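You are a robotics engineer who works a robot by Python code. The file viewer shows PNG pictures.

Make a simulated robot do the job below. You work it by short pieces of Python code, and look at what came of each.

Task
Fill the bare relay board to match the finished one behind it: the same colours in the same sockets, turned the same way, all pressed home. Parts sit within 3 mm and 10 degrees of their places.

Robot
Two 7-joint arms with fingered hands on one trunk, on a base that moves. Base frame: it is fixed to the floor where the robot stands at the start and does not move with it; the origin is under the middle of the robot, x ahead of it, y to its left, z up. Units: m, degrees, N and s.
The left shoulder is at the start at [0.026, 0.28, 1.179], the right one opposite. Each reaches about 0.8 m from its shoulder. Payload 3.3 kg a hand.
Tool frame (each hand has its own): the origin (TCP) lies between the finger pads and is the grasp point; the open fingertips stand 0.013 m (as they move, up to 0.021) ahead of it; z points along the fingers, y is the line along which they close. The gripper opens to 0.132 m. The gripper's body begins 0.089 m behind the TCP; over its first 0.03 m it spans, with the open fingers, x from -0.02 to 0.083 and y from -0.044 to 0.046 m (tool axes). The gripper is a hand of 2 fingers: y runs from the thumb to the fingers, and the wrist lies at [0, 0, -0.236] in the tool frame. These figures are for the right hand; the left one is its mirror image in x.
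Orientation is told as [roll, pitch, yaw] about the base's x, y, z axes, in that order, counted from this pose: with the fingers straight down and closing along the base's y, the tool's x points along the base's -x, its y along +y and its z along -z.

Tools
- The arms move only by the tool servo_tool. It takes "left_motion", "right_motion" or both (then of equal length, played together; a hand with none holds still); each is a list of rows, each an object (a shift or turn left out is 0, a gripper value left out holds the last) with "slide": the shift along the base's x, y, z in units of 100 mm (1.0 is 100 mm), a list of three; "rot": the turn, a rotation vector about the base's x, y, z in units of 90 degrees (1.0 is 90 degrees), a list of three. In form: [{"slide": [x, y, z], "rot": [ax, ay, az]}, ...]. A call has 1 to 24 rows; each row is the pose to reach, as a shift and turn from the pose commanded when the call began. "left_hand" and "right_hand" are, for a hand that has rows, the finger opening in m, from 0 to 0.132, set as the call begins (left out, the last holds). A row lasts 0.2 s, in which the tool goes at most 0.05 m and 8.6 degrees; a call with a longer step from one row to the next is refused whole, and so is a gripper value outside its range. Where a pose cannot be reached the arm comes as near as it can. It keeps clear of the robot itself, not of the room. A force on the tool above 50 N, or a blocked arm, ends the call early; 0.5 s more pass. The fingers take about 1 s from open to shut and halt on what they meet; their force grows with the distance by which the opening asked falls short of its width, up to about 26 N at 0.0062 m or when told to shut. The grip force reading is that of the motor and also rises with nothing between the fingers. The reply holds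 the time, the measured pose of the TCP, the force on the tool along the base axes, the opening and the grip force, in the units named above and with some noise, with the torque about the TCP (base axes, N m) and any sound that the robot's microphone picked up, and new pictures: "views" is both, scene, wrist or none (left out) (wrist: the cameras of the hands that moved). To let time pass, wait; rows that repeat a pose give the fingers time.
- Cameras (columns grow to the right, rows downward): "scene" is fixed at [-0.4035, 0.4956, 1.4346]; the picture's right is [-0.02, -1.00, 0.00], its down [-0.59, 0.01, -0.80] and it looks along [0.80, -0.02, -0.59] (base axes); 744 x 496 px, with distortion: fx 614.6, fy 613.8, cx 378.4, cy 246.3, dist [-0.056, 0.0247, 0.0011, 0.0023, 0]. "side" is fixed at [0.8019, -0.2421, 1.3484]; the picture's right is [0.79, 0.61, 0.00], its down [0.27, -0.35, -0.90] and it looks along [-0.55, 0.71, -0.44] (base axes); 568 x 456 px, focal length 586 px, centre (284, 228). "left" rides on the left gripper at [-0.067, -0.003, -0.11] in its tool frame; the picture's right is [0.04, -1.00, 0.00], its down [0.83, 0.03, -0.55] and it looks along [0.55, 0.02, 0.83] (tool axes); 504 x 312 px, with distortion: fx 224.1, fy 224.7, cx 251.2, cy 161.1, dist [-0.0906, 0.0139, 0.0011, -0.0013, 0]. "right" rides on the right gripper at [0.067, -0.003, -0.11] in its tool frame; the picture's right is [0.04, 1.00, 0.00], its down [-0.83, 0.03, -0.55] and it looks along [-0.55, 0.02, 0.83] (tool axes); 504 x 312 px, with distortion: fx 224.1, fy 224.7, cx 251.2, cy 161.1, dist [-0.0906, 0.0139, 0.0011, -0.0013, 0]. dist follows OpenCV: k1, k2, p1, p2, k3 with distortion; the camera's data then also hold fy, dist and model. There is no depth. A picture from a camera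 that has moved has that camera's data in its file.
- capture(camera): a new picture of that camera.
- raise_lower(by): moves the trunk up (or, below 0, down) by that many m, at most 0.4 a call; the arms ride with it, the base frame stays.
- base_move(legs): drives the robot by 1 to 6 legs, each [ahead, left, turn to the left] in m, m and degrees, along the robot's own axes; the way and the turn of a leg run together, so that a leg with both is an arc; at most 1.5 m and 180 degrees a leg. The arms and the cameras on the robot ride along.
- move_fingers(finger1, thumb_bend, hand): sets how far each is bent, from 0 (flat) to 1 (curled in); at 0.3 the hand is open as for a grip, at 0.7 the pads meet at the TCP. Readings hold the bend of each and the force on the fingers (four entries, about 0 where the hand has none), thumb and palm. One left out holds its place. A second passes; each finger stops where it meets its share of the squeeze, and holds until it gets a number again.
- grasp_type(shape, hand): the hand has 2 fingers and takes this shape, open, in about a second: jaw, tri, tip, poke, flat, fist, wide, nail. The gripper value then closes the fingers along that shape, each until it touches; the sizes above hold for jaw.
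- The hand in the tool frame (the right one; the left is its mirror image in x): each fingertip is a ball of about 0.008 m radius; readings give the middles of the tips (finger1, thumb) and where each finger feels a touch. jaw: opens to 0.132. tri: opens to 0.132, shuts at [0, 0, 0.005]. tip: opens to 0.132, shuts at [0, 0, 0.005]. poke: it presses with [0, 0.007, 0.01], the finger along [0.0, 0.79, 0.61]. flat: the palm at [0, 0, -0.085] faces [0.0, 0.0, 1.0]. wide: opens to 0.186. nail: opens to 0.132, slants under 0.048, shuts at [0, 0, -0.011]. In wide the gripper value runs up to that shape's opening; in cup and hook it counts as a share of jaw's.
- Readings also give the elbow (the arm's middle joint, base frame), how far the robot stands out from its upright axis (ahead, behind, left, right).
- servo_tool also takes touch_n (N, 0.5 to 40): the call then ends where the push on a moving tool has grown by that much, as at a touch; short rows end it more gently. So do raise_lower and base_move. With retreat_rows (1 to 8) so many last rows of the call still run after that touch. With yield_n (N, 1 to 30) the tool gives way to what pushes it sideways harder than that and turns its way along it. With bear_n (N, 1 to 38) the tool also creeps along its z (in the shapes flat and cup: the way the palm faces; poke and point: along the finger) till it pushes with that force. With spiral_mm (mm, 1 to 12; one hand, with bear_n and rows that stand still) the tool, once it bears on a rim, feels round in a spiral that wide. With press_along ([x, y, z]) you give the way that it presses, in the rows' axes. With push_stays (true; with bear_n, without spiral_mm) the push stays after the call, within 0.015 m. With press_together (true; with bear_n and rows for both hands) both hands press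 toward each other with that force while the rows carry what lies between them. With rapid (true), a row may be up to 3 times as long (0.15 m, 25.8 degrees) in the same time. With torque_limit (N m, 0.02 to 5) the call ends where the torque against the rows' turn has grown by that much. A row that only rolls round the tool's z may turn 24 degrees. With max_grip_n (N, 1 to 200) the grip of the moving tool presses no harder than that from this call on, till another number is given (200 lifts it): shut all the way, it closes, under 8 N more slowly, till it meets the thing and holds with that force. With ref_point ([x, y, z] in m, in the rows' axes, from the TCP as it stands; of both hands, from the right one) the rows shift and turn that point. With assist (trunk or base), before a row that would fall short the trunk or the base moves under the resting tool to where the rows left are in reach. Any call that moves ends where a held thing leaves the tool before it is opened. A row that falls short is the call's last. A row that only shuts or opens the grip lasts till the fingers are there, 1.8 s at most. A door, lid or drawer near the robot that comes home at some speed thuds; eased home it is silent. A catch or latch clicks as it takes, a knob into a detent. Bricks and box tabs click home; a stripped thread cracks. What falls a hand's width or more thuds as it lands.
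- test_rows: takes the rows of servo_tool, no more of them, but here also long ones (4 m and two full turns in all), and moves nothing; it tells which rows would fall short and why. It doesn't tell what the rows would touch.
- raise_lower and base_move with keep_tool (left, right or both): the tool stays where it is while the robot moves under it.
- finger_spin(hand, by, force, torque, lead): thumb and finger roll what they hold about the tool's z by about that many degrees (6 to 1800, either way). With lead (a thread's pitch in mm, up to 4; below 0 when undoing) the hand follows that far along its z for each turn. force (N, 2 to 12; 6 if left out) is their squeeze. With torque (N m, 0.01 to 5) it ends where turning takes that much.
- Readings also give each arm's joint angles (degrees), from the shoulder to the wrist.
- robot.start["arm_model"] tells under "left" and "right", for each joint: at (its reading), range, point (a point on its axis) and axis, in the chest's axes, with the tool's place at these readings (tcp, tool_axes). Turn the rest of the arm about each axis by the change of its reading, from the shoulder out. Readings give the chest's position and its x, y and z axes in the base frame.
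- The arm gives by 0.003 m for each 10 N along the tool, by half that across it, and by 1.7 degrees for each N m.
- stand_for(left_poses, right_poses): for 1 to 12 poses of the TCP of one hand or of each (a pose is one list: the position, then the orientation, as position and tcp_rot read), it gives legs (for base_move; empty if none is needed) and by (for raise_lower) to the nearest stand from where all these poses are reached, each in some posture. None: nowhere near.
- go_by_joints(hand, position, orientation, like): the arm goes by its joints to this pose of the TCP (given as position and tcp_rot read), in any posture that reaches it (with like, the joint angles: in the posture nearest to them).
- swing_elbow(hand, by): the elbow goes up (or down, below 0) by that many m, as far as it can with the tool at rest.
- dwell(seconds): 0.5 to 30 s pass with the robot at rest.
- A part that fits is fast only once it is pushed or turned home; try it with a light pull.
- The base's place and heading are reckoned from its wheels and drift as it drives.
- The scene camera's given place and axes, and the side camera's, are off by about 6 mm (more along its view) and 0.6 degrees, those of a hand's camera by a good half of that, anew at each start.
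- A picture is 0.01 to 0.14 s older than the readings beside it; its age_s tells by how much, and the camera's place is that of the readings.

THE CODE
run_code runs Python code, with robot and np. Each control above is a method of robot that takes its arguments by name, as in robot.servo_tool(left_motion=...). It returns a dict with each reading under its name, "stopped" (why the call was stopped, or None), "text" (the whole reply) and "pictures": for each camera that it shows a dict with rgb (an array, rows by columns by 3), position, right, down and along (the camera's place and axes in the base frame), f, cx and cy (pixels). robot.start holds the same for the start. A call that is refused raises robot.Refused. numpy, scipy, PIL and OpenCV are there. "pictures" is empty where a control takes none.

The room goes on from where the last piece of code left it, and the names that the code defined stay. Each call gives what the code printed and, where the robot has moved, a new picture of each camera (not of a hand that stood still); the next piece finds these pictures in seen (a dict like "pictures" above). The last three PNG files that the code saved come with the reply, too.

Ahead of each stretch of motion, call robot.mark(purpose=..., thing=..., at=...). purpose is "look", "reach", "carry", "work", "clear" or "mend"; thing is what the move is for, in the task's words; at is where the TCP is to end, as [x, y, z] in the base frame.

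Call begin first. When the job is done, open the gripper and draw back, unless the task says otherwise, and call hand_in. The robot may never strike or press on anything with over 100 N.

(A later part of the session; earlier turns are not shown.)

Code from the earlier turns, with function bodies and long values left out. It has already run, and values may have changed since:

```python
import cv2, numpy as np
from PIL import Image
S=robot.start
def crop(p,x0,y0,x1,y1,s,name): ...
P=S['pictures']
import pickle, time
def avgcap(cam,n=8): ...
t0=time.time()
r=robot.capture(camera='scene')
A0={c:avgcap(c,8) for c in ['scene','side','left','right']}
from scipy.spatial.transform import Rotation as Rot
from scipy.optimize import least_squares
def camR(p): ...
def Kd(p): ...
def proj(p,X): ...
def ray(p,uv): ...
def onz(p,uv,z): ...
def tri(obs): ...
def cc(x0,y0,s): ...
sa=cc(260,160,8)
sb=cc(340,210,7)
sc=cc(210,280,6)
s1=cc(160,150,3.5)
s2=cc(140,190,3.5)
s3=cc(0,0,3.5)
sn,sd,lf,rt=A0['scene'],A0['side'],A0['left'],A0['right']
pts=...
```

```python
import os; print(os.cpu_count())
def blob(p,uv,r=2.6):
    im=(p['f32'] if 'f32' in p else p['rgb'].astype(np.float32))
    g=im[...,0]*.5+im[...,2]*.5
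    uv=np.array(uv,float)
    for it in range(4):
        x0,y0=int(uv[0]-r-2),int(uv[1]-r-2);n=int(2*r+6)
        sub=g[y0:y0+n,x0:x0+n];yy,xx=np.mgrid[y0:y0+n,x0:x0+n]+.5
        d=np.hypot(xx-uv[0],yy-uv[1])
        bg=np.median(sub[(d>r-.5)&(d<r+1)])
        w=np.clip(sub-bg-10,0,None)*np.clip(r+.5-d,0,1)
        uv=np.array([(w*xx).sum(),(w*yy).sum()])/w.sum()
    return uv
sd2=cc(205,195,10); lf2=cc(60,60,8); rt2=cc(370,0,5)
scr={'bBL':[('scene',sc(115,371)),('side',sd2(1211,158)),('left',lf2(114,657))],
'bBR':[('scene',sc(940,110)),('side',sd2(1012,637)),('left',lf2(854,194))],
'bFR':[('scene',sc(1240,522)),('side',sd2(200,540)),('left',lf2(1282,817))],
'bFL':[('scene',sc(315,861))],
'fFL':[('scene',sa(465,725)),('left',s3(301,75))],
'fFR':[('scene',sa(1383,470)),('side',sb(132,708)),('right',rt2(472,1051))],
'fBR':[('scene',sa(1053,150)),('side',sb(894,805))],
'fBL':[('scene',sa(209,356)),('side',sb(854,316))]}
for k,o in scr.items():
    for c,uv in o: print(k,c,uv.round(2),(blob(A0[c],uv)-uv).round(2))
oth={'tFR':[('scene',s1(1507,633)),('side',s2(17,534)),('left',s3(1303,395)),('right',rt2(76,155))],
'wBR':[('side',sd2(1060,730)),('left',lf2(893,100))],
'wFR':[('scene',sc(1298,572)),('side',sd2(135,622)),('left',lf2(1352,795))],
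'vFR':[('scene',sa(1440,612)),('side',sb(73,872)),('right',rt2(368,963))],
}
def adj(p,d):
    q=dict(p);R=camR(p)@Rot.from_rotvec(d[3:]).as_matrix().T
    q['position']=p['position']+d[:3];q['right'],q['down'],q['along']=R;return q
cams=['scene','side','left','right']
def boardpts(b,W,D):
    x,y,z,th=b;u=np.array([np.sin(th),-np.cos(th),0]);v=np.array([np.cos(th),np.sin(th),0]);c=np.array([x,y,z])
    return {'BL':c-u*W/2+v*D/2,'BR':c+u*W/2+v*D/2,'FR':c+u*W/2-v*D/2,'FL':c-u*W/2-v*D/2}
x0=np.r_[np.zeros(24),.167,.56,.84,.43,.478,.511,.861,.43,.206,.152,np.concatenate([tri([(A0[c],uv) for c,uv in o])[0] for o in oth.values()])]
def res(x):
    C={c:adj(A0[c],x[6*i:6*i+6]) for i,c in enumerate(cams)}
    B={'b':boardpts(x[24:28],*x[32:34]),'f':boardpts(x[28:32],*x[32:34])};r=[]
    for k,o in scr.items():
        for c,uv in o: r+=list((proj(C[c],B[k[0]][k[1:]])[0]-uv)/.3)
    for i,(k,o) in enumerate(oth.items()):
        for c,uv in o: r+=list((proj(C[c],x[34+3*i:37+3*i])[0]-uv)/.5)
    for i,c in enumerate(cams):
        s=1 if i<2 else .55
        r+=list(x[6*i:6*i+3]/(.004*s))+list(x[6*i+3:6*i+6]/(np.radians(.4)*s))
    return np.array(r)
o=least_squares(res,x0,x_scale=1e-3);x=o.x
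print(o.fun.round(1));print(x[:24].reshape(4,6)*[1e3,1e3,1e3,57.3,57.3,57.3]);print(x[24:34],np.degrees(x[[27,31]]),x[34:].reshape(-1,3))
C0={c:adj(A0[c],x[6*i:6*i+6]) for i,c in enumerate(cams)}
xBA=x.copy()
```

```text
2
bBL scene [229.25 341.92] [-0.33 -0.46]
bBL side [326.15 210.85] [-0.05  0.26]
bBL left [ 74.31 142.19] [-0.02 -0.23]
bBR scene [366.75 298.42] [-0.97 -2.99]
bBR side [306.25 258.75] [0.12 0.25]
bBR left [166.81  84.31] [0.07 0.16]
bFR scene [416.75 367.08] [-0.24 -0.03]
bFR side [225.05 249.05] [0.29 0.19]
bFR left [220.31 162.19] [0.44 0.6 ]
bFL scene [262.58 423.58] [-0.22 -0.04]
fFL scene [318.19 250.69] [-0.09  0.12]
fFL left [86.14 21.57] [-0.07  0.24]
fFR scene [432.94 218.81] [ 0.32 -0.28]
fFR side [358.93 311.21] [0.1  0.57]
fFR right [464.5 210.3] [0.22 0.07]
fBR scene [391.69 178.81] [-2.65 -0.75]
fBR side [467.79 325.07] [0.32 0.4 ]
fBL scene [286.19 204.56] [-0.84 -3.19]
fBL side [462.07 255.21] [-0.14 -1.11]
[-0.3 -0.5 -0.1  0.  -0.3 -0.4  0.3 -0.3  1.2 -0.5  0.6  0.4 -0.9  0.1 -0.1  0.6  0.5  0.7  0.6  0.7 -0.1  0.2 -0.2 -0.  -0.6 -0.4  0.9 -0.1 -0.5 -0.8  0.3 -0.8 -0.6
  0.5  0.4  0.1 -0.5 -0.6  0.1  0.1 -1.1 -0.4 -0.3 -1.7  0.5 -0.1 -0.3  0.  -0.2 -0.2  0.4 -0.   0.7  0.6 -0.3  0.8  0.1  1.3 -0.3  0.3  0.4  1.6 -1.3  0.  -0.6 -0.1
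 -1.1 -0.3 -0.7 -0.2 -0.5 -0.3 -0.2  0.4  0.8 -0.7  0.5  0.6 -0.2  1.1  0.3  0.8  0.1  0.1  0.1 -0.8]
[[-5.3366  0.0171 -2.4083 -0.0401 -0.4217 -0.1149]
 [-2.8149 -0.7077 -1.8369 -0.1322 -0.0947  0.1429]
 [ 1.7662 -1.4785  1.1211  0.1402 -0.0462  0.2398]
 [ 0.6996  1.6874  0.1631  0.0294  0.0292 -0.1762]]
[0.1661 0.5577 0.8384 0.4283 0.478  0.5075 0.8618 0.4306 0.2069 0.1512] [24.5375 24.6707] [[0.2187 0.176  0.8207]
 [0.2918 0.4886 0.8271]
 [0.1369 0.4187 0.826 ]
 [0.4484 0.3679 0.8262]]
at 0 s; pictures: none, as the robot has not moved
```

```python
ZT=0.8205
init={ # scene crop px of the middle, side crop px
'term_or':((118,319),(1119,136)),'fuse_bl':((304,253),(1157,220)),'rel_or':((401,197),(1218,280)),
'term_g1':((279,331),(1039,180)),'fuse_r1':((395,303),None),'reg_p1':((296,404),(932,166)),
'fuse_r2':((318,461),(845,152)),'reg_p2':((237,555),(776,111)),'rel_k':((448,511),(728,169)),
'term_gy':((579,475),(714,226)),'fuse_y':((801,399),(693,341)),'term_g2':((869,465),(574,332)),
'reg_r':((920,552),(463,314)),'cap_b1':((1073,634),(295,317)),'fuse_g':((1156,579),(291,380)),
'rel_b1':((1379,583),(132,464)),'cap_k1':((1305,498),(255,490)),'rel_b2':((1166,413),(446,489)),
'cap_b2':((680,110),(1286,480)),'cap_k2':(None,(1255,624))}
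pos={}
for k,(a,b) in init.items():
    X=[onz(C0[c],f(*u),ZT+.01)[0] for c,f,u in [('scene',s1,a),('side',s2,b)] if u is not None]
    pos[k]=X[-1] if k=='cap_b2' else np.mean(X,0);print(k,np.array(X).ravel())
def tile(p,X,half=18,out=216):
    uv=proj(p,X)[0];s=out/(2*half)
    M=np.array([[s,0,out/2-.5-s*(uv[0]-.5)],[0,s,out/2-.5-s*(uv[1]-.5)]])
    return cv2.warpAffine(p['rgb'],M,(out,out),flags=cv2.INTER_CUBIC)
def lab(im,t):
    im=im.copy();cv2.putText(im,t,(3,14),cv2.FONT_HERSHEY_SIMPLEX,.5,(255,0,255),1,cv2.LINE_AA);return im
ks=list(pos)
for n,g in zip('abc',[ks[:7],ks[7:14],ks[14:]]):
    rows=[np.hstack([lab(tile(C0[c],pos[k]),k+' '+c) for k in g]) for c in ['scene','side','left']]
    Image.fromarray(np.vstack(rows)).save(n+'.png')
```

```text
term_or [0.4409 0.7868 0.8305 0.4392 0.7882 0.8305]
fuse_bl [0.4962 0.7046 0.8305 0.4942 0.7066 0.8305]
rel_or [0.5478 0.6613 0.8305 0.5418 0.6658 0.8305]
term_g1 [0.429  0.7066 0.8305 0.4264 0.7108 0.8305]
fuse_r1 [0.4509 0.6534 0.8305]
reg_p1 [0.3714 0.6898 0.8305 0.373  0.6903 0.8305]
fuse_r2 [0.3299 0.6738 0.8305 0.3269 0.676  0.8305]
reg_p2 [0.2683 0.6991 0.8305 0.2695 0.6977 0.8305]
rel_k [0.2947 0.613  0.8305 0.2865 0.6188 0.8305]
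term_gy [0.3176 0.5578 0.8305 0.3151 0.5598 0.8305]
fuse_y [0.3696 0.4586 0.8305 0.3674 0.4595 0.8305]
term_g2 [0.3214 0.4306 0.8305 0.3185 0.4317 0.8305]
reg_r [0.2637 0.413  0.8305 0.2668 0.4122 0.8305]
cap_b1 [0.2131 0.3559 0.8305 0.2049 0.3607 0.8305]
fuse_g [0.2445 0.3171 0.8305 0.2409 0.3195 0.8305]
rel_b1 [0.2396 0.2254 0.8305 0.2317 0.2303 0.8305]
cap_k1 [0.2942 0.2437 0.8305 0.2861 0.2491 0.8305]
rel_b2 [0.3551 0.2934 0.8305 0.3489 0.2986 0.8305]
cap_b2 [0.6347 0.5157 0.8305 0.6251 0.5206 0.8305]
cap_k2 [0.6473 0.4212 0.8305]
at 0 s; pictures: a.png, b.png, c.png
```

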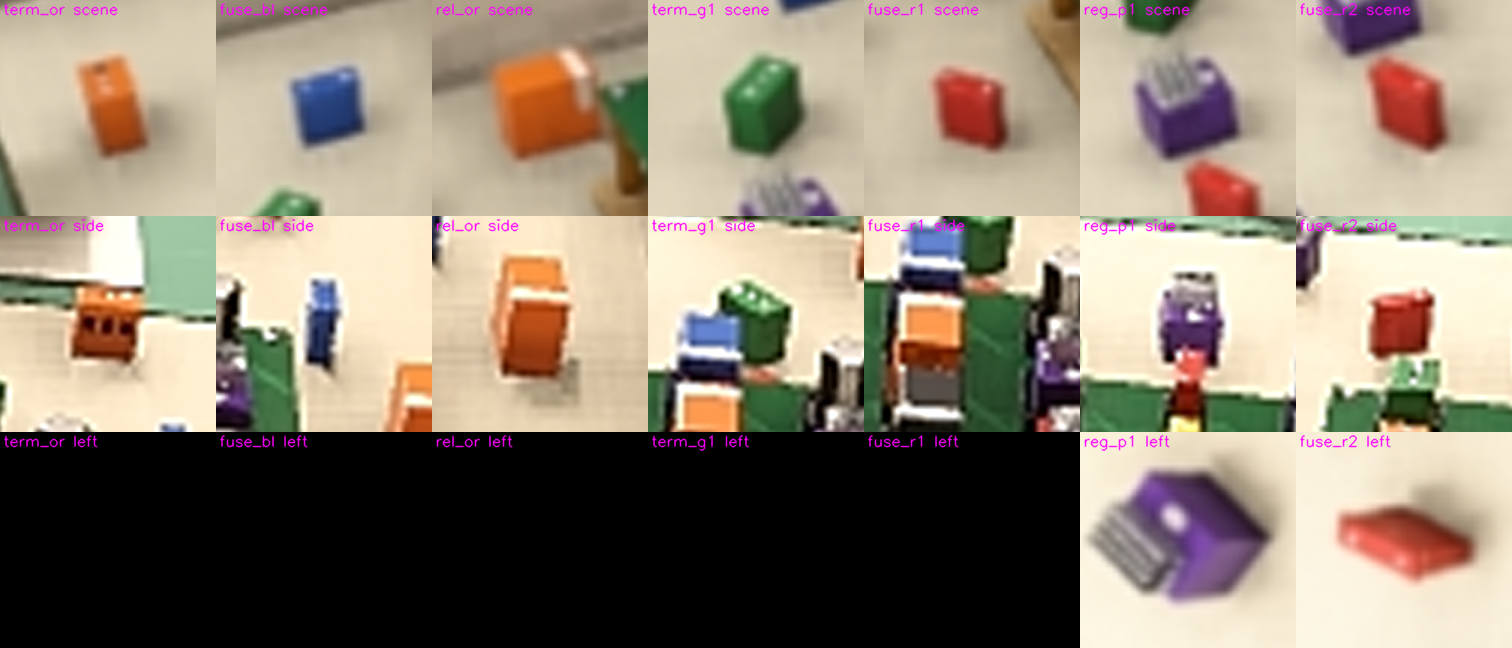

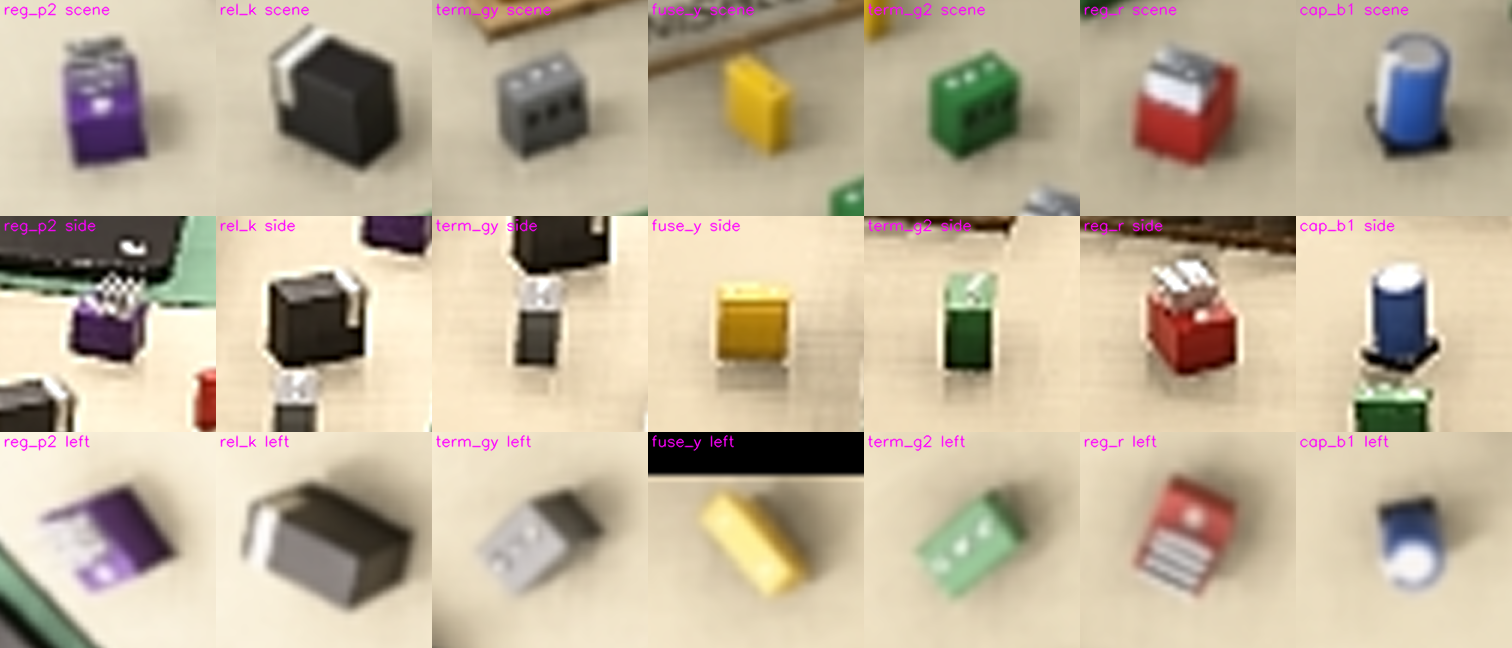

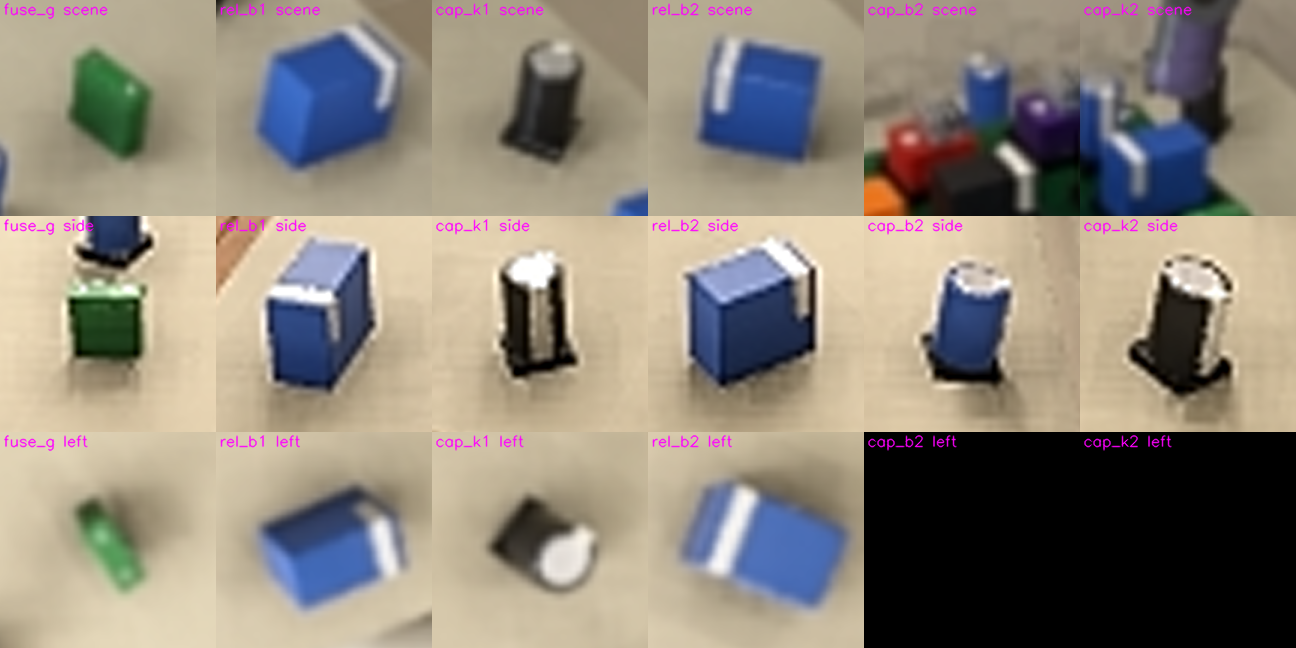

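```python
lib=r'''
import numpy as np, cv2
from scipy.ndimage import gaussian_filter
def prism(xy,z0,z1):
    n=len(xy);V=np.r_[np.c_[xy,np.full(n,z0)],np.c_[xy,np.full(n,z1)]]
    F=[[i,(i+1)%n,(i+1)%n+n,i+n] for i in range(n)]+[list(range(n,2*n))]
    return V,F
def box(x0,x1,y0,y1,z0,z1): return prism(np.array([[x0,y0],[x1,y0],[x1,y1],[x0,y1]],float),z0,z1)
def cyl(x,y,r,z0,z1,n=12):
    a=(np.arange(n)+.5)*2*np.pi/n;r=r/np.sqrt(np.sin(2*np.pi/n)*n/2/np.pi)
    return prism(np.c_[x+r*np.cos(a),y+r*np.sin(a)],z0,z1)
def quad(V): return np.array(V,float),[[0,1,2,3]]
def model(t,d):
    if t=='rel':
        L,W,H,sx,sw,sh=d;a,b=sx-sw/2,sx+sw/2;w=W/2+.2;h=H+.2
        return [box(-L/2,L/2,-W/2,W/2,0,H),quad([[a,-w,h],[b,-w,h],[b,w,h],[a,w,h]]),quad([[a,-w,h-sh],[b,-w,h-sh],[b,-w,h],[a,-w,h]]),quad([[b,w,h-sh],[a,w,h-sh],[a,w,h],[b,w,h]])]
    if t=='fuse':
        L,W,H,e,ch=d
        return [box(-L/2,L/2,-W/2,W/2,0,H-ch),box(-L/2-e,L/2+e,-W/2-e,W/2+e,H-ch,H)]
    if t=='term':
        L,W,H,p,hz,hh=d;w=-W/2-.1
        return [box(-L/2,L/2,-W/2,W/2,0,H)]+[quad([[c-1.7,w,hz-hh/2],[c+1.7,w,hz-hh/2],[c+1.7,w,hz+hh/2],[c-1.7,w,hz+hh/2]]) for c in(-p,0,p)]+[quad([[c-1.4,-1.4,H+.4],[c+1.4,-1.4,H+.4],[c+1.4,1.4,H+.4],[c-1.4,1.4,H+.4]]) for c in(-p,0,p)]
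    if t=='cap':
        L,hb,D,H,sw=d;r=D/2+.3
        V,F=cyl(0,0,D/2-1.1,H,H+.2)
        return [box(-L/2,L/2,-L/2,L/2,0,hb),cyl(0,0,D/2,hb,H),quad([[r,-sw/2,hb+1],[r,sw/2,hb+1],[r,sw/2,H],[r,-sw/2,H]]),quad([[r-2,-sw/2,H+.2],[r,-sw/2,H+.2],[r,sw/2,H+.2],[r-2,sw/2,H+.2]]),(V,F[-1:])]
    if t=='reg':
        L,W,H,x0,x1,fw,fh,dx=d
        V,F=cyl(dx,0,2,H,H+.3,8)
        return [box(-L/2,L/2,-W/2,W/2,0,H),(V,F[-1:]),box(x0,x1,-fw/2,fw/2,H,H+fh)]
def cover(uv,xx,yy,ss):
    d=None;n=len(uv)
    for i in range(n):
        a=uv[i];e=uv[(i+1)%n]-a;l=np.hypot(*e)+1e-9
        di=((xx-a[0])*e[1]-(yy-a[1])*e[0])/l
        c=np.clip(.5+di*ss,0,1)
        d=c if d is None else d*c
    return d
def layers(bodies,campos,projf,x0,y0,w,h,ss=2):
    yy,xx=np.mgrid[0:h*ss,0:w*ss].astype(np.float32);xx=x0+(xx+.5)/ss;yy=y0+(yy+.5)/ss
    Ls=[];T=np.ones_like(xx)
    for V,F in bodies[::-1]:
        uv=projf(V).astype(np.float32);cs=[]
        for f in F:
            nrm=np.cross(V[f[1]]-V[f[0]],V[f[2]]-V[f[1]])
            if nrm@(campos-V[f[0]])>0: cs.append(cover(uv[f],xx,yy,ss))
        if not cs: continue
        s=np.sum(cs,0);k=1/np.maximum(s,1)
        Ls+=[c*k*T for c in cs];T=T*(1-s*k)
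    return Ls,T,xx,yy
def down(a,ss,sig):
    a=cv2.GaussianBlur(a.astype(np.float32),(0,0),sig*ss,borderType=cv2.BORDER_REPLICATE)
    return cv2.resize(a,None,fx=1/ss,fy=1/ss,interpolation=cv2.INTER_AREA)
'''
open('fitlib.py','w').write(lib);exec(lib)
DIM={'rel':[26,15,23,9,3.5,11],'fuse':[17,6.5,18,.5,3],'term':[18,10,18,5.5,9,5],'cap':[14,2.5,13,24,4],'reg':[19,16,13,-2,9,12,7,-5.5]}
SIG={'scene':.6,'side':.3,'left':.65,'right':.45}
def place(bodies,x,y,z,yaw,Rm=None):
    R=Rot.from_euler('z',yaw,degrees=True).as_matrix() if Rm is None else Rm
    return [((V*1e-3)@R.T+[x,y,z],F) for V,F in bodies]
def imgf(p): return p['f32'] if 'f32' in p else p['rgb'].astype(np.float32)
class Patch:
    def __init__(s,p,cam,bodies,m=3.5,excl=None):
        s.p=p;s.cam=cam;uv=proj(p,np.vstack([b[0] for b in bodies]));H,W=p['rgb'].shape[:2]
        s.x0=int(max(0,uv[:,0].min()-m-1));s.y0=int(max(0,uv[:,1].min()-m-1))
        s.w=int(min(W,uv[:,0].max()+m+2))-s.x0;s.h=int(min(H,uv[:,1].max()+m+2))-s.y0
        s.I=imgf(p)[s.y0:s.y0+s.h,s.x0:s.x0+s.w]
        mk=np.zeros((s.h,s.w),np.uint8);cv2.fillConvexPoly(mk,(cv2.convexHull((uv-[s.x0+.5,s.y0+.5]).astype(np.float32))*16).astype(np.int32),1,shift=4)
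        s.m=cv2.distanceTransform(1-mk,cv2.DIST_L2,5)<=m
        if excl is not None: s.m&=~excl[s.y0:s.y0+s.h,s.x0:s.x0+s.w]
        s.ss=2 if s.w<70 else 1
    def res(s,bodies,p=None,img=False):
        p=p or s.p;ss=s.ss
        Ls,T,xx,yy=layers(bodies,p['position'],lambda V:proj(p,V),s.x0,s.y0,s.w,s.h,ss)
        X=(xx-xx.mean())/s.w;Y=(yy-yy.mean())/s.h
        sh=cv2.GaussianBlur(1-T,(0,0),s.w*ss/8)
        B=Ls+[T,T*X,T*Y,T*sh,T*sh*X,T*sh*Y,(1-T)*X*.3,(1-T)*Y*.3]
        B=np.stack([down(b,ss,SIG[s.cam]) for b in B],-1)
        A=B[s.m].astype(float);y=s.I[s.m].astype(float)-128
        c=np.linalg.solve(A.T@A+.02*np.eye(A.shape[1]),A.T@y)
        if img: return np.clip(B@c+128,0,255)
        return (A@c-y).ravel()
PT={k:np.r_[v[:2],0.] for k,v in pos.items()}
def typ(k): return k.split('_')[0]
def pb(k,q=None,d=None,z=None):
    q=PT[k] if q is None else q
    return place(model(typ(k),DIM[typ(k)] if d is None else d),q[0],q[1],ZT if z is None else z,q[2])
VIS={k:['scene','side','left'] for k in PT}
for k in ['term_or','fuse_bl','rel_or','term_g1']: VIS[k]=['scene','side']
VIS['fuse_r1']=['scene'];VIS['cap_b2']=['side','scene'];VIS['cap_k2']=['side','right']
for k in ['rel_b1','rel_b2','cap_k1','fuse_g']: VIS[k].append('right')
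def fitpart(k,views,yaws=None,it=12,m=3.5):
    Ps=[Patch(p,c,pb(k),m+(2 if yaws is not None else 0)) for c,p in views]
    f=lambda q:np.concatenate([P_.res(pb(k,[q[0]*1e-3,q[1]*1e-3,q[2]])) for P_ in Ps])
    q=PT[k]*[1e3,1e3,1];st=[q]
    if yaws is not None:
        cs=[(np.sum(np.abs(f([q[0],q[1],y]))),y) for y in yaws];cs.sort();st=[np.r_[q[:2],y] for _,y in cs[:3]]
    best=None
    for q in st:
        o=gn(f,q,[.1,.1,1.],it)
        if best is None or o[1]<best[1]: best=o
    PT[k]=best[0]*[1e-3,1e-3,1];return best
def gn(f,q,h,it=10,c=12.,tol=.1):
    q=np.array(q,float);h=np.array(h,float);r=f(q);cost=lambda r:np.sum(np.log1p((r/c)**2));E=cost(r)
    for _ in range(it):
        J=np.stack([(f(q+np.eye(len(q))[i]*h[i])-r) for i in range(len(q))],1);w=1/(1+(r/c)**2)
        Hs=J.T@(J*w[:,None]);st=-np.linalg.solve(Hs+1e-6*np.trace(Hs)/len(q)*np.eye(len(q)),J.T@(w*r));st*=min(1,15/np.abs(st).max())
        ok=False
        for a in (2,1,.4):
            r2=f(q+a*st*h);E2=cost(r2)
            if E2<E: q=q+a*st*h;r=r2;E=E2;ok=True;break
        if not ok or np.abs(st).max()<tol: break
    return q,E,np.sqrt(np.mean(r**2))
t0=time.time()
for k in PT:
    o=fitpart(k,[(c,C0[c]) for c in VIS[k]],yaws=range(-180,180,15),it=8);print(k,PT[k],round(o[2],1),round(time.time()-t0))
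```

```text
term_or [   0.4408    0.7869 -154.5035] 31.6 1
fuse_bl [  0.4954   0.7044 -66.3844] 28.8 1
rel_or [  0.5428   0.6611 -61.8756] 18.5 2
term_g1 [  0.4283   0.7076 -20.1825] 35.4 2
fuse_r1 [   0.4511    0.6535 -114.4486] 8.6 3
reg_p1 [  0.3732   0.6919 123.079 ] 30.6 4
fuse_r2 [   0.328     0.6738 -121.0624] 24.5 4
reg_p2 [ 0.2696  0.6998 10.3969] 28.8 6
rel_k [ 0.29    0.6132 55.1776] 20.3 7
term_gy [  0.3165   0.558  113.6222] 25.5 8
fuse_y [   0.3688    0.4574 -144.4699] 14.1 9
term_g2 [  0.32     0.4306 -60.5659] 17.5 10
reg_r [  0.2668   0.4125 149.7898] 23.5 12
cap_b1 [   0.21      0.3568 -164.4706] 20.1 14
fuse_g [   0.2425    0.318  -148.6986] 25.4 15
rel_b1 [  0.2358   0.227  -65.9688] 20.4 17
cap_k1 [ 0.2896  0.2461 57.179 ] 20.7 19
rel_b2 [ 0.3518  0.2955 71.3758] 18.3 21
cap_b2 [   0.6257    0.5173 -152.7804] 23.3 22
cap_k2 [   0.6481    0.4194 -120.136 ] 24.7 23
at 0 s; pictures: none, as the robot has not moved
```

```python
PT['term_gy'][2]-=180; PT['term_or'][2]+=180; PT['term_g1'][2]+=180; PT['cap_b1'][2]=100; PT['cap_k1'][2]=-35; PT['cap_k2'][2]=-30; PT['cap_b2'][2]=25
def fitdims(t,keys,viewsof,free=None,it=6,perview=True):
    d0=np.array(DIM[t],float);free=list(range(len(d0))) if free is None else free
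    for rep in range(2):
        items=[]
        for k in keys:
            for c,p in viewsof(k):
                P_=Patch(p,c,pb(k));q=PT[k].copy()
                if perview: # let each view shift by itself
                    def f(s): return P_.res(pb(k,q+[s[0]*1e-3,s[1]*1e-3,s[2]]))
                    s=gn(f,[0,0,0],[.1,.1,1],5)[0];q=q+s*[1e-3,1e-3,1]
                items.append((k,P_,q))
        def f(dd):
            d=d0.copy();d[free]=dd
            return np.concatenate([P_.res(pb(k,q,d)) for k,P_,q in items])
        o=gn(f,d0[free],np.full(len(free),.1),it);d0[free]=o[0];DIM[t]=list(d0)
    return d0.round(2),o[2]
def wire(p,bodies,X,half=18,out=216,im=None):
    im=tile(p,X,half,out) if im is None else im;c=proj(p,X)[0];s=out/(2*half)
    for V,F in bodies:
        uv=(proj(p,V)-c)*s+out/2-.5
        for f in F:
            if np.cross(V[f[1]]-V[f[0]],V[f[2]]-V[f[1]])@(p['position']-V[f[0]])>0:
                cv2.polylines(im,[(uv[f]*16).astype(np.int32)],True,(0,255,255),1,cv2.LINE_AA,4)
    return im
vo=lambda k:[(c,C0[c]) for c in VIS[k]]
for k in PT: fitpart(k,vo(k))
for t in DIM:
    print(t,*fitdims(t,[k for k in PT if typ(k)==t and k not in('cap_b2','term_or','term_g1')],vo))
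for k in PT: o=fitpart(k,vo(k));print(k,PT[k],round(o[2],1))
for n,g in zip('abc',[ks[:7],ks[7:14],ks[14:]]):
    rows=[np.hstack([lab(wire(C0[c],pb(k),np.r_[PT[k][:2],ZT+.01]),k+' '+c) for k in g]) for c in ['scene','side','left']]
    Image.fromarray(np.vstack(rows)).save(n+'.png')
```

```text
rel [26.97 15.37 23.8   9.12  4.43 12.67] 14.992581625245968
fuse [17.62  6.79 19.76  0.18  3.24] 17.148578528376415
term [19.   11.18 19.59  6.3   7.86 14.98] 19.058597059583377
cap [15.32  3.16 14.45 24.34  4.98] 14.741018716559458
reg [19.83 16.64 14.55 -2.46  9.3  12.18  6.69 -5.7 ] 24.427377469330082
term_or [ 0.4403  0.7864 23.7173] 30.9
fuse_bl [  0.495    0.7042 -65.282 ] 21.5
rel_or [  0.5425   0.6612 -63.1878] 19.4
term_g1 [  0.4281   0.7064 155.0442] 32.2
fuse_r1 [   0.4501    0.6533 -114.0139] 8.6
reg_p1 [  0.3742   0.6908 117.0683] 24.0
fuse_r2 [   0.3283    0.6736 -120.6295] 18.9
reg_p2 [ 0.2693  0.6995 10.3008] 27.5
rel_k [ 0.29    0.6131 56.4216] 19.4
term_gy [  0.3166   0.558  -64.3234] 22.6
fuse_y [   0.3683    0.4583 -144.1834] 13.6
term_g2 [  0.3198   0.4307 -58.0658] 16.5
reg_r [  0.2671   0.4127 150.7808] 24.2
cap_b1 [  0.2102   0.3562 100.4716] 17.0
fuse_g [   0.2428    0.3188 -143.4054] 21.4
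rel_b1 [  0.2359   0.2268 -66.1646] 20.9
cap_k1 [  0.2893   0.2459 -34.5481] 20.1
rel_b2 [ 0.3515  0.2954 71.0223] 20.0
cap_b2 [ 0.6255  0.517  31.7724] 19.9
cap_k2 [  0.6478   0.4185 -25.3061] 19.5
at 0 s; pictures: a.png, b.png, c.png
```

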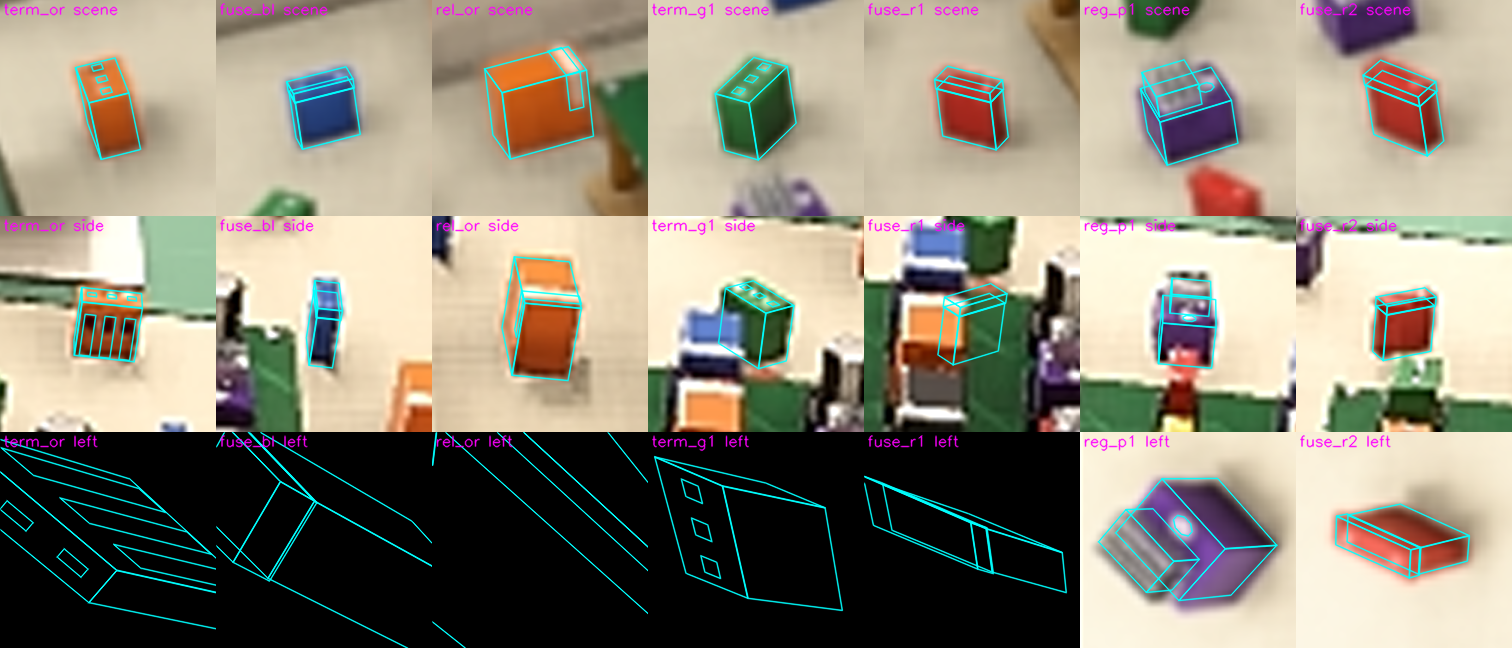

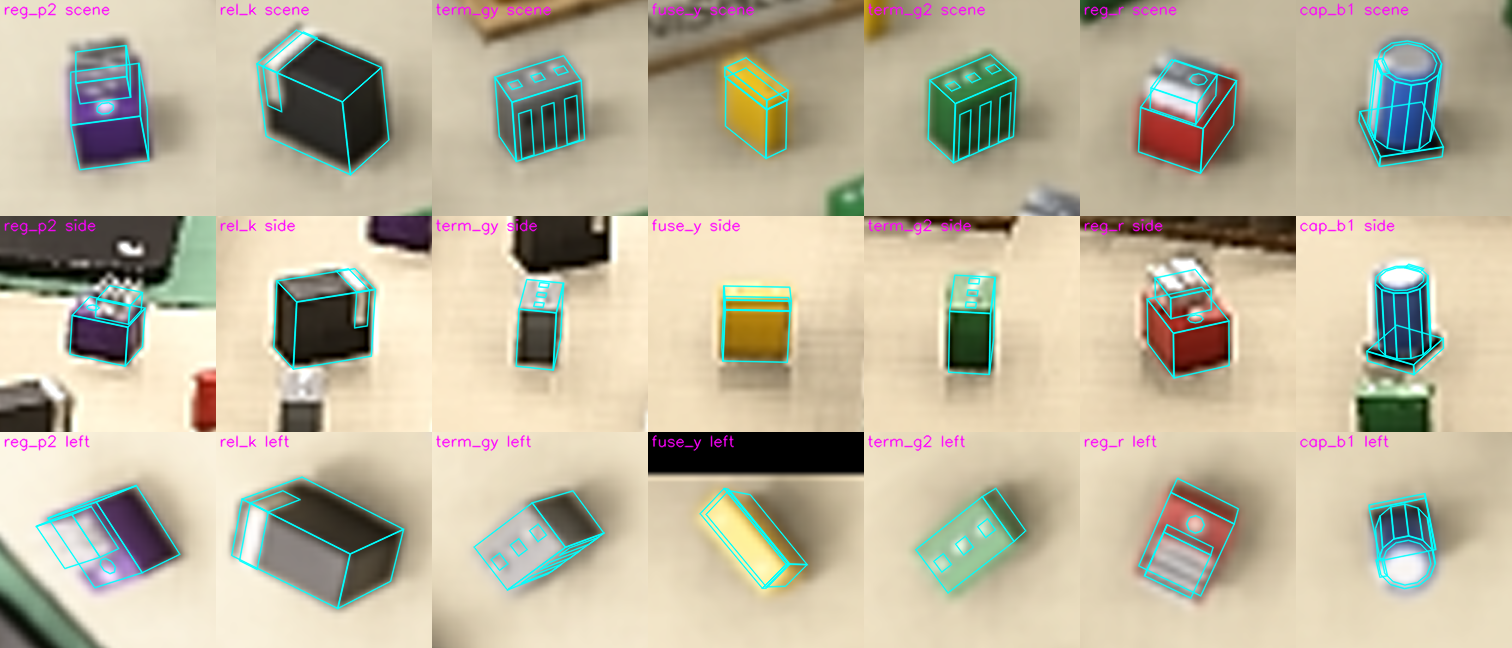

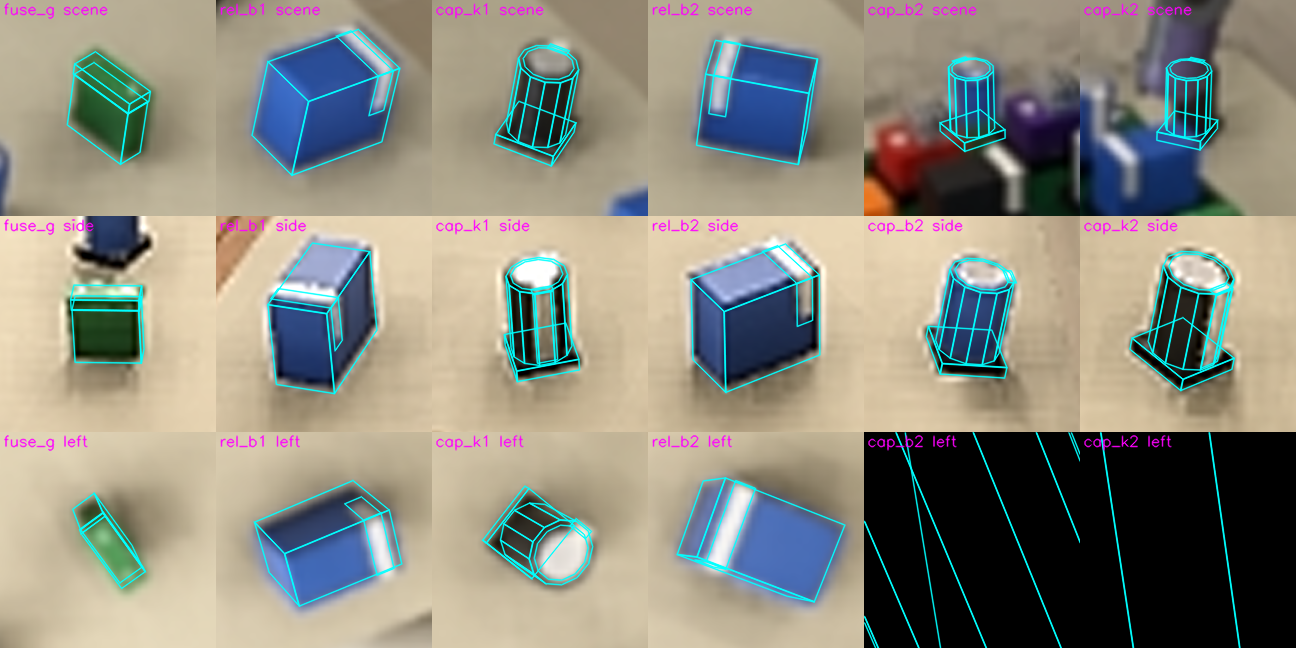

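```python
DIM['term']=[19,11.2,19,6,11,5]
# rectified top views
def rect(p,b,z,W=.24,D=.19,s=4000):
    x,y,_,th=b;u=np.array([np.sin(th),-np.cos(th),0]);v=np.array([np.cos(th),np.sin(th),0])
    vv,uu=np.mgrid[0:int(D*s),0:int(W*s)]
    X=np.array([x,y,z])+((uu+.5)/s-W/2)[...,None]*u+(D/2-(vv+.5)/s)[...,None]*v
    m=(proj(p,X.reshape(-1,3))-.5).reshape(*uu.shape,2).astype(np.float32)
    return cv2.remap(p['rgb'],m[...,0],m[...,1],cv2.INTER_CUBIC)
bb=xBA[24:28].copy();fb=xBA[28:32].copy()
Image.fromarray(np.hstack([rect(C0['scene'],bb,.842),rect(C0['left'],bb,.842)])).save('a.png')
Image.fromarray(np.hstack([rect(C0['scene'],fb,.885),rect(C0['side'],fb,.885)])).save('b.png')
```

```text
at 0 s; pictures: a.png, b.png
```

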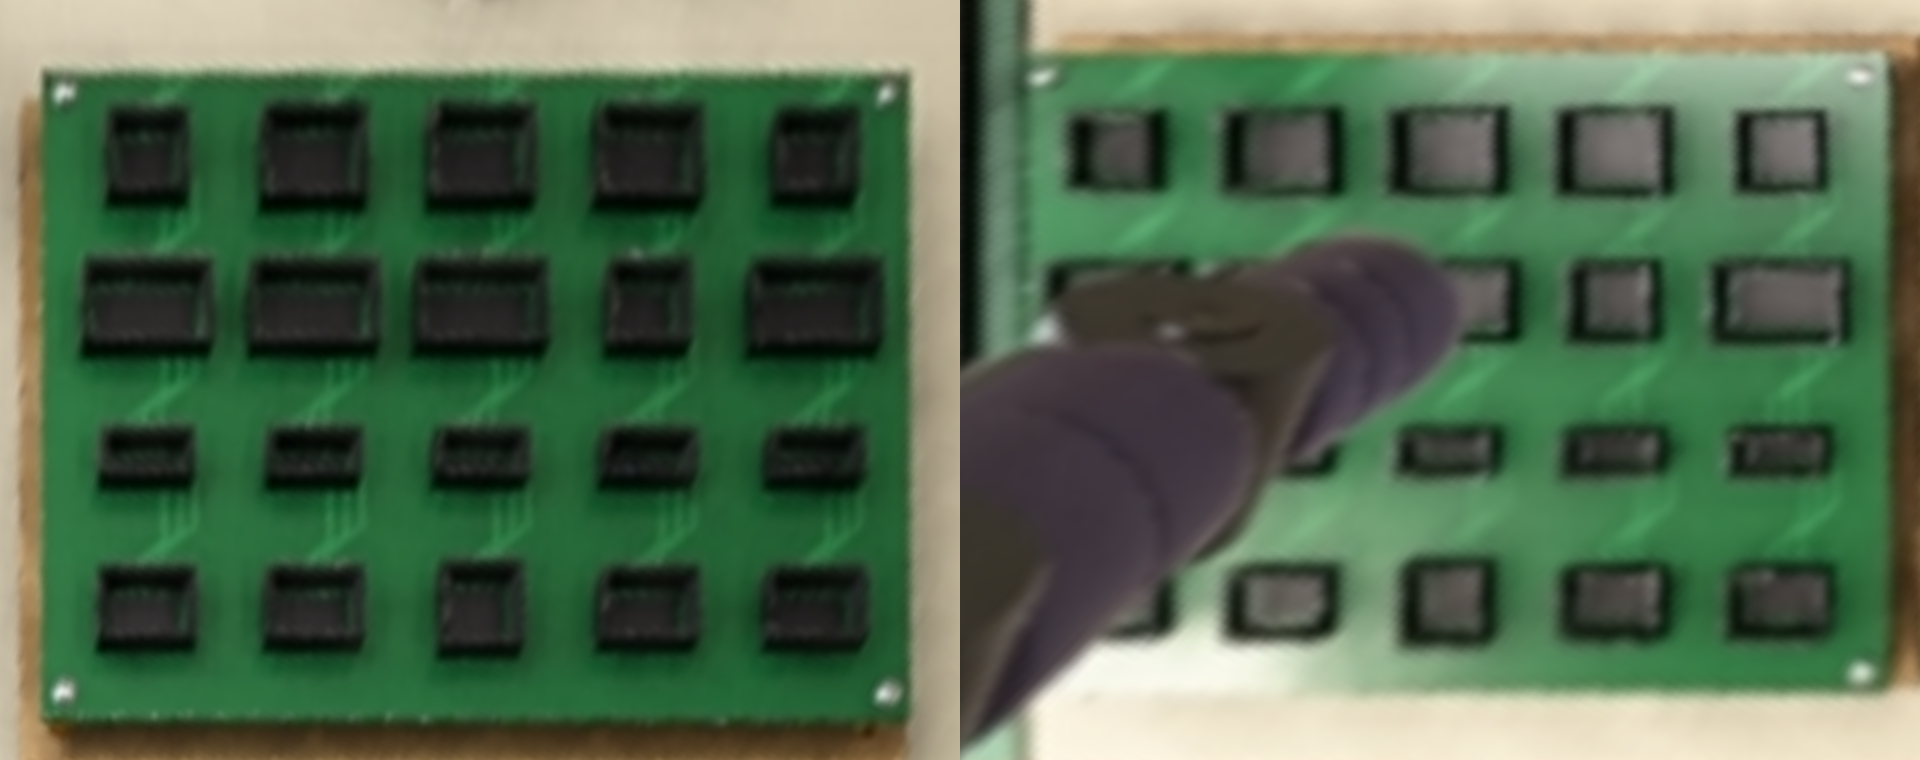

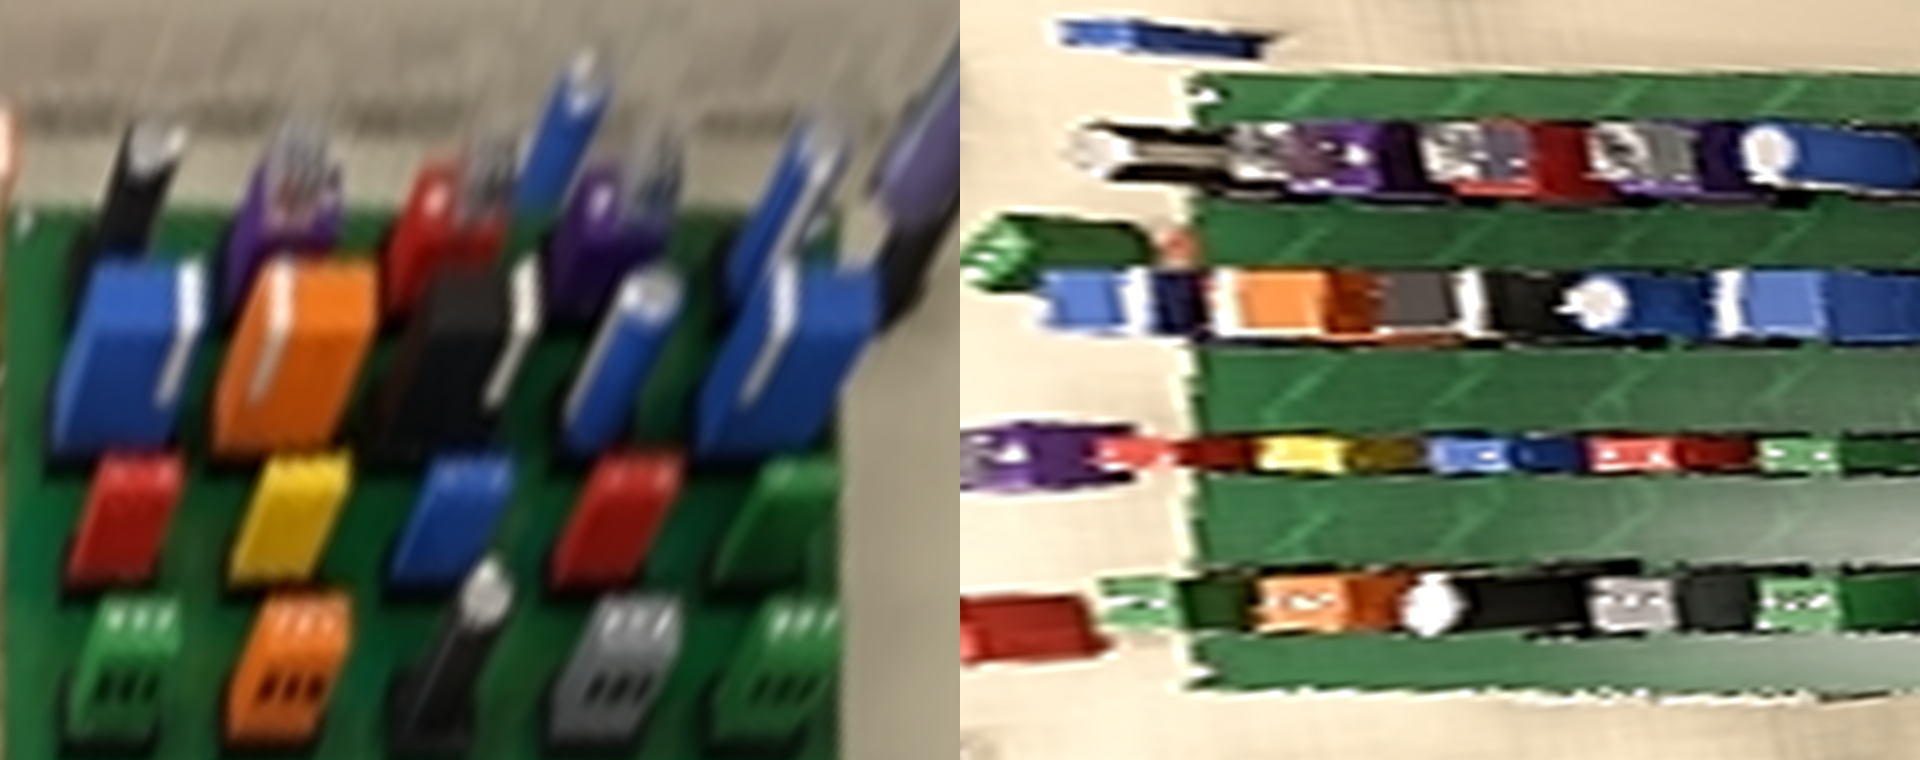

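```python
LAY=[['term','term','cap','term','term'],['fuse']*5,['rel','rel','rel','cap','rel'],['cap','reg','reg','reg','cap']]
SK={'pu':41.7,'pv':37.5,'h':5.,'wall':2.,'rel':[31,19.5],'fuse':[22,11],'term':[23,15.5],'cap':[19,19],'reg':[24.5,21]}
def sockmodel(t,S_):
    L,W=S_[t];h=S_['h'];w=S_['wall'];l,m=L/2-w,W/2-w
    zf=.5
    return [box(-L/2,L/2,-W/2,W/2,0,h),
      (np.array([[-l,-m,h],[l,-m,h],[l,m,h],[-l,m,h]],float),[[0,1,2,3]])]
def sockxy(b,r,c,S_=None):
    S_=S_ or SK;th=b[3];u=np.array([np.sin(th),-np.cos(th)]);v=np.array([np.cos(th),np.sin(th)])
    return b[:2]+u*(c-2)*S_['pu']*1e-3+v*(r-1.5)*S_['pv']*1e-3
def sb_(b,r,c,S_=None):
    S_=S_ or SK;xy=sockxy(b,r,c,S_);return place(sockmodel(LAY[r][c],S_),xy[0],xy[1],b[2],np.degrees(b[3])-90)
bb[2]=.8370
items=[(r,c,Patch(C0['scene'],'scene',sb_(bb,r,c),2.5)) for r in range(4) for c in range(5)]
items+=[(r,c,Patch(C0['left'],'left',sb_(bb,r,c),2.5)) for r,c in [(3,0),(3,1),(3,2),(3,3),(3,4),(2,3),(2,4),(1,2),(1,3),(1,4),(0,1),(0,2),(0,3),(0,4)]]
TT=['rel','fuse','term','cap','reg']
def unp(q):
    S_=dict(SK);S_['pu'],S_['pv'],S_['h']=q[4:7]
    for i,t in enumerate(TT): S_[t]=list(q[7+2*i:9+2*i])
    return np.r_[q[:3]*1e-3,np.radians(q[3])],S_
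def f(q):
    b,S_=unp(q);return np.concatenate([P_.res(sb_(b,r,c,S_)) for r,c,P_ in items])
q=np.r_[bb[:3]*1e3,np.degrees(bb[3]),41.7,37.5,5,np.ravel([SK[t] for t in TT])]
o=gn(f,q,np.r_[.1,.1,.1,.05,.05,.05,np.full(11,.1)],12,c=8);bb,SK=unp(o[0]);print(bb,np.degrees(bb[3]),{k:np.round(v,2) for k,v in SK.items()},o[2])
th=bb[3];U=np.array([np.sin(th),-np.cos(th),0]);Vv=np.array([np.cos(th),np.sin(th),0])
def uvb(X): X=np.atleast_2d(X);X=np.c_[X[:,:2]-bb[:2],np.zeros(len(X))];return np.c_[X@U,X@Vv]
print('table FR',uvb([.2187,.176]),'BR',uvb(onz(C0['side'],s2(1391,745),.822)),'BL',uvb(onz(C0['scene'],s1(30,266),.822)),'wall?',uvb(onz(C0['scene'],s1(30,236),.822)),'robot',uvb([0,0]))
for k in PT: print(k,uvb(PT[k][:2]),round(PT[k][2]+65.5))
crop(A0['side'],380,0,568,456,3,'a.png')
crop(A0['scene'],100,120,520,330,4,'b.png')
crop(A0['side'],150,0,380,220,5,'c.png')
```

```text
[0.1675 0.5572 0.8373 0.4277] 24.505911325461295 {'pu': np.float64(41.99), 'pv': np.float64(37.69), 'h': np.float64(4.43), 'wall': np.float64(2.0), 'rel': array([32.92, 20.16]), 'fuse': array([23.62, 11.54]), 'term': array([25.17, 17.52]), 'cap': array([20.55, 20.23]), 'reg': array([26.39, 21.91])} 6.959877372069637
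table FR [[ 0.3681 -0.1115]] BR [[0.3696 0.424 ]] BL [[-0.125   0.4234]] wall? [[-0.1198  0.4518]] robot [[ 0.4375 -0.3835]]
term_or [[-0.0955  0.3432]] 89
fuse_bl [[0.002  0.3589]] 0
rel_or [[0.0609 0.3844]] 2
term_g1 [[-0.0277  0.299 ]] 221
fuse_r1 [[0.0298 0.297 ]] -49
reg_p1 [[-0.0359  0.2435]] 183
fuse_r2 [[-0.0392  0.1946]] -55
reg_p2 [[-0.0873  0.1516]] 76
rel_k [[-0.0001  0.1346]] 122
term_gy [[0.0611 0.136 ]] 1
fuse_y [[0.1732 0.1416]] -79
term_g2 [[0.1782 0.0861]] 7
reg_r [[0.1728 0.0307]] 216
cap_b1 [[ 0.2005 -0.0446]] 166
fuse_g [[ 0.2481 -0.0304]] -78
rel_b1 [[ 0.329  -0.0748]] -1
cap_k1 [[ 0.3337 -0.0183]] 31
rel_b2 [[0.3145 0.0588]] 137
cap_b2 [[0.2265 0.4   ]] 97
cap_k2 [[0.3254 0.3795]] 40
at 0 s; pictures: a.png, b.png, c.png
```

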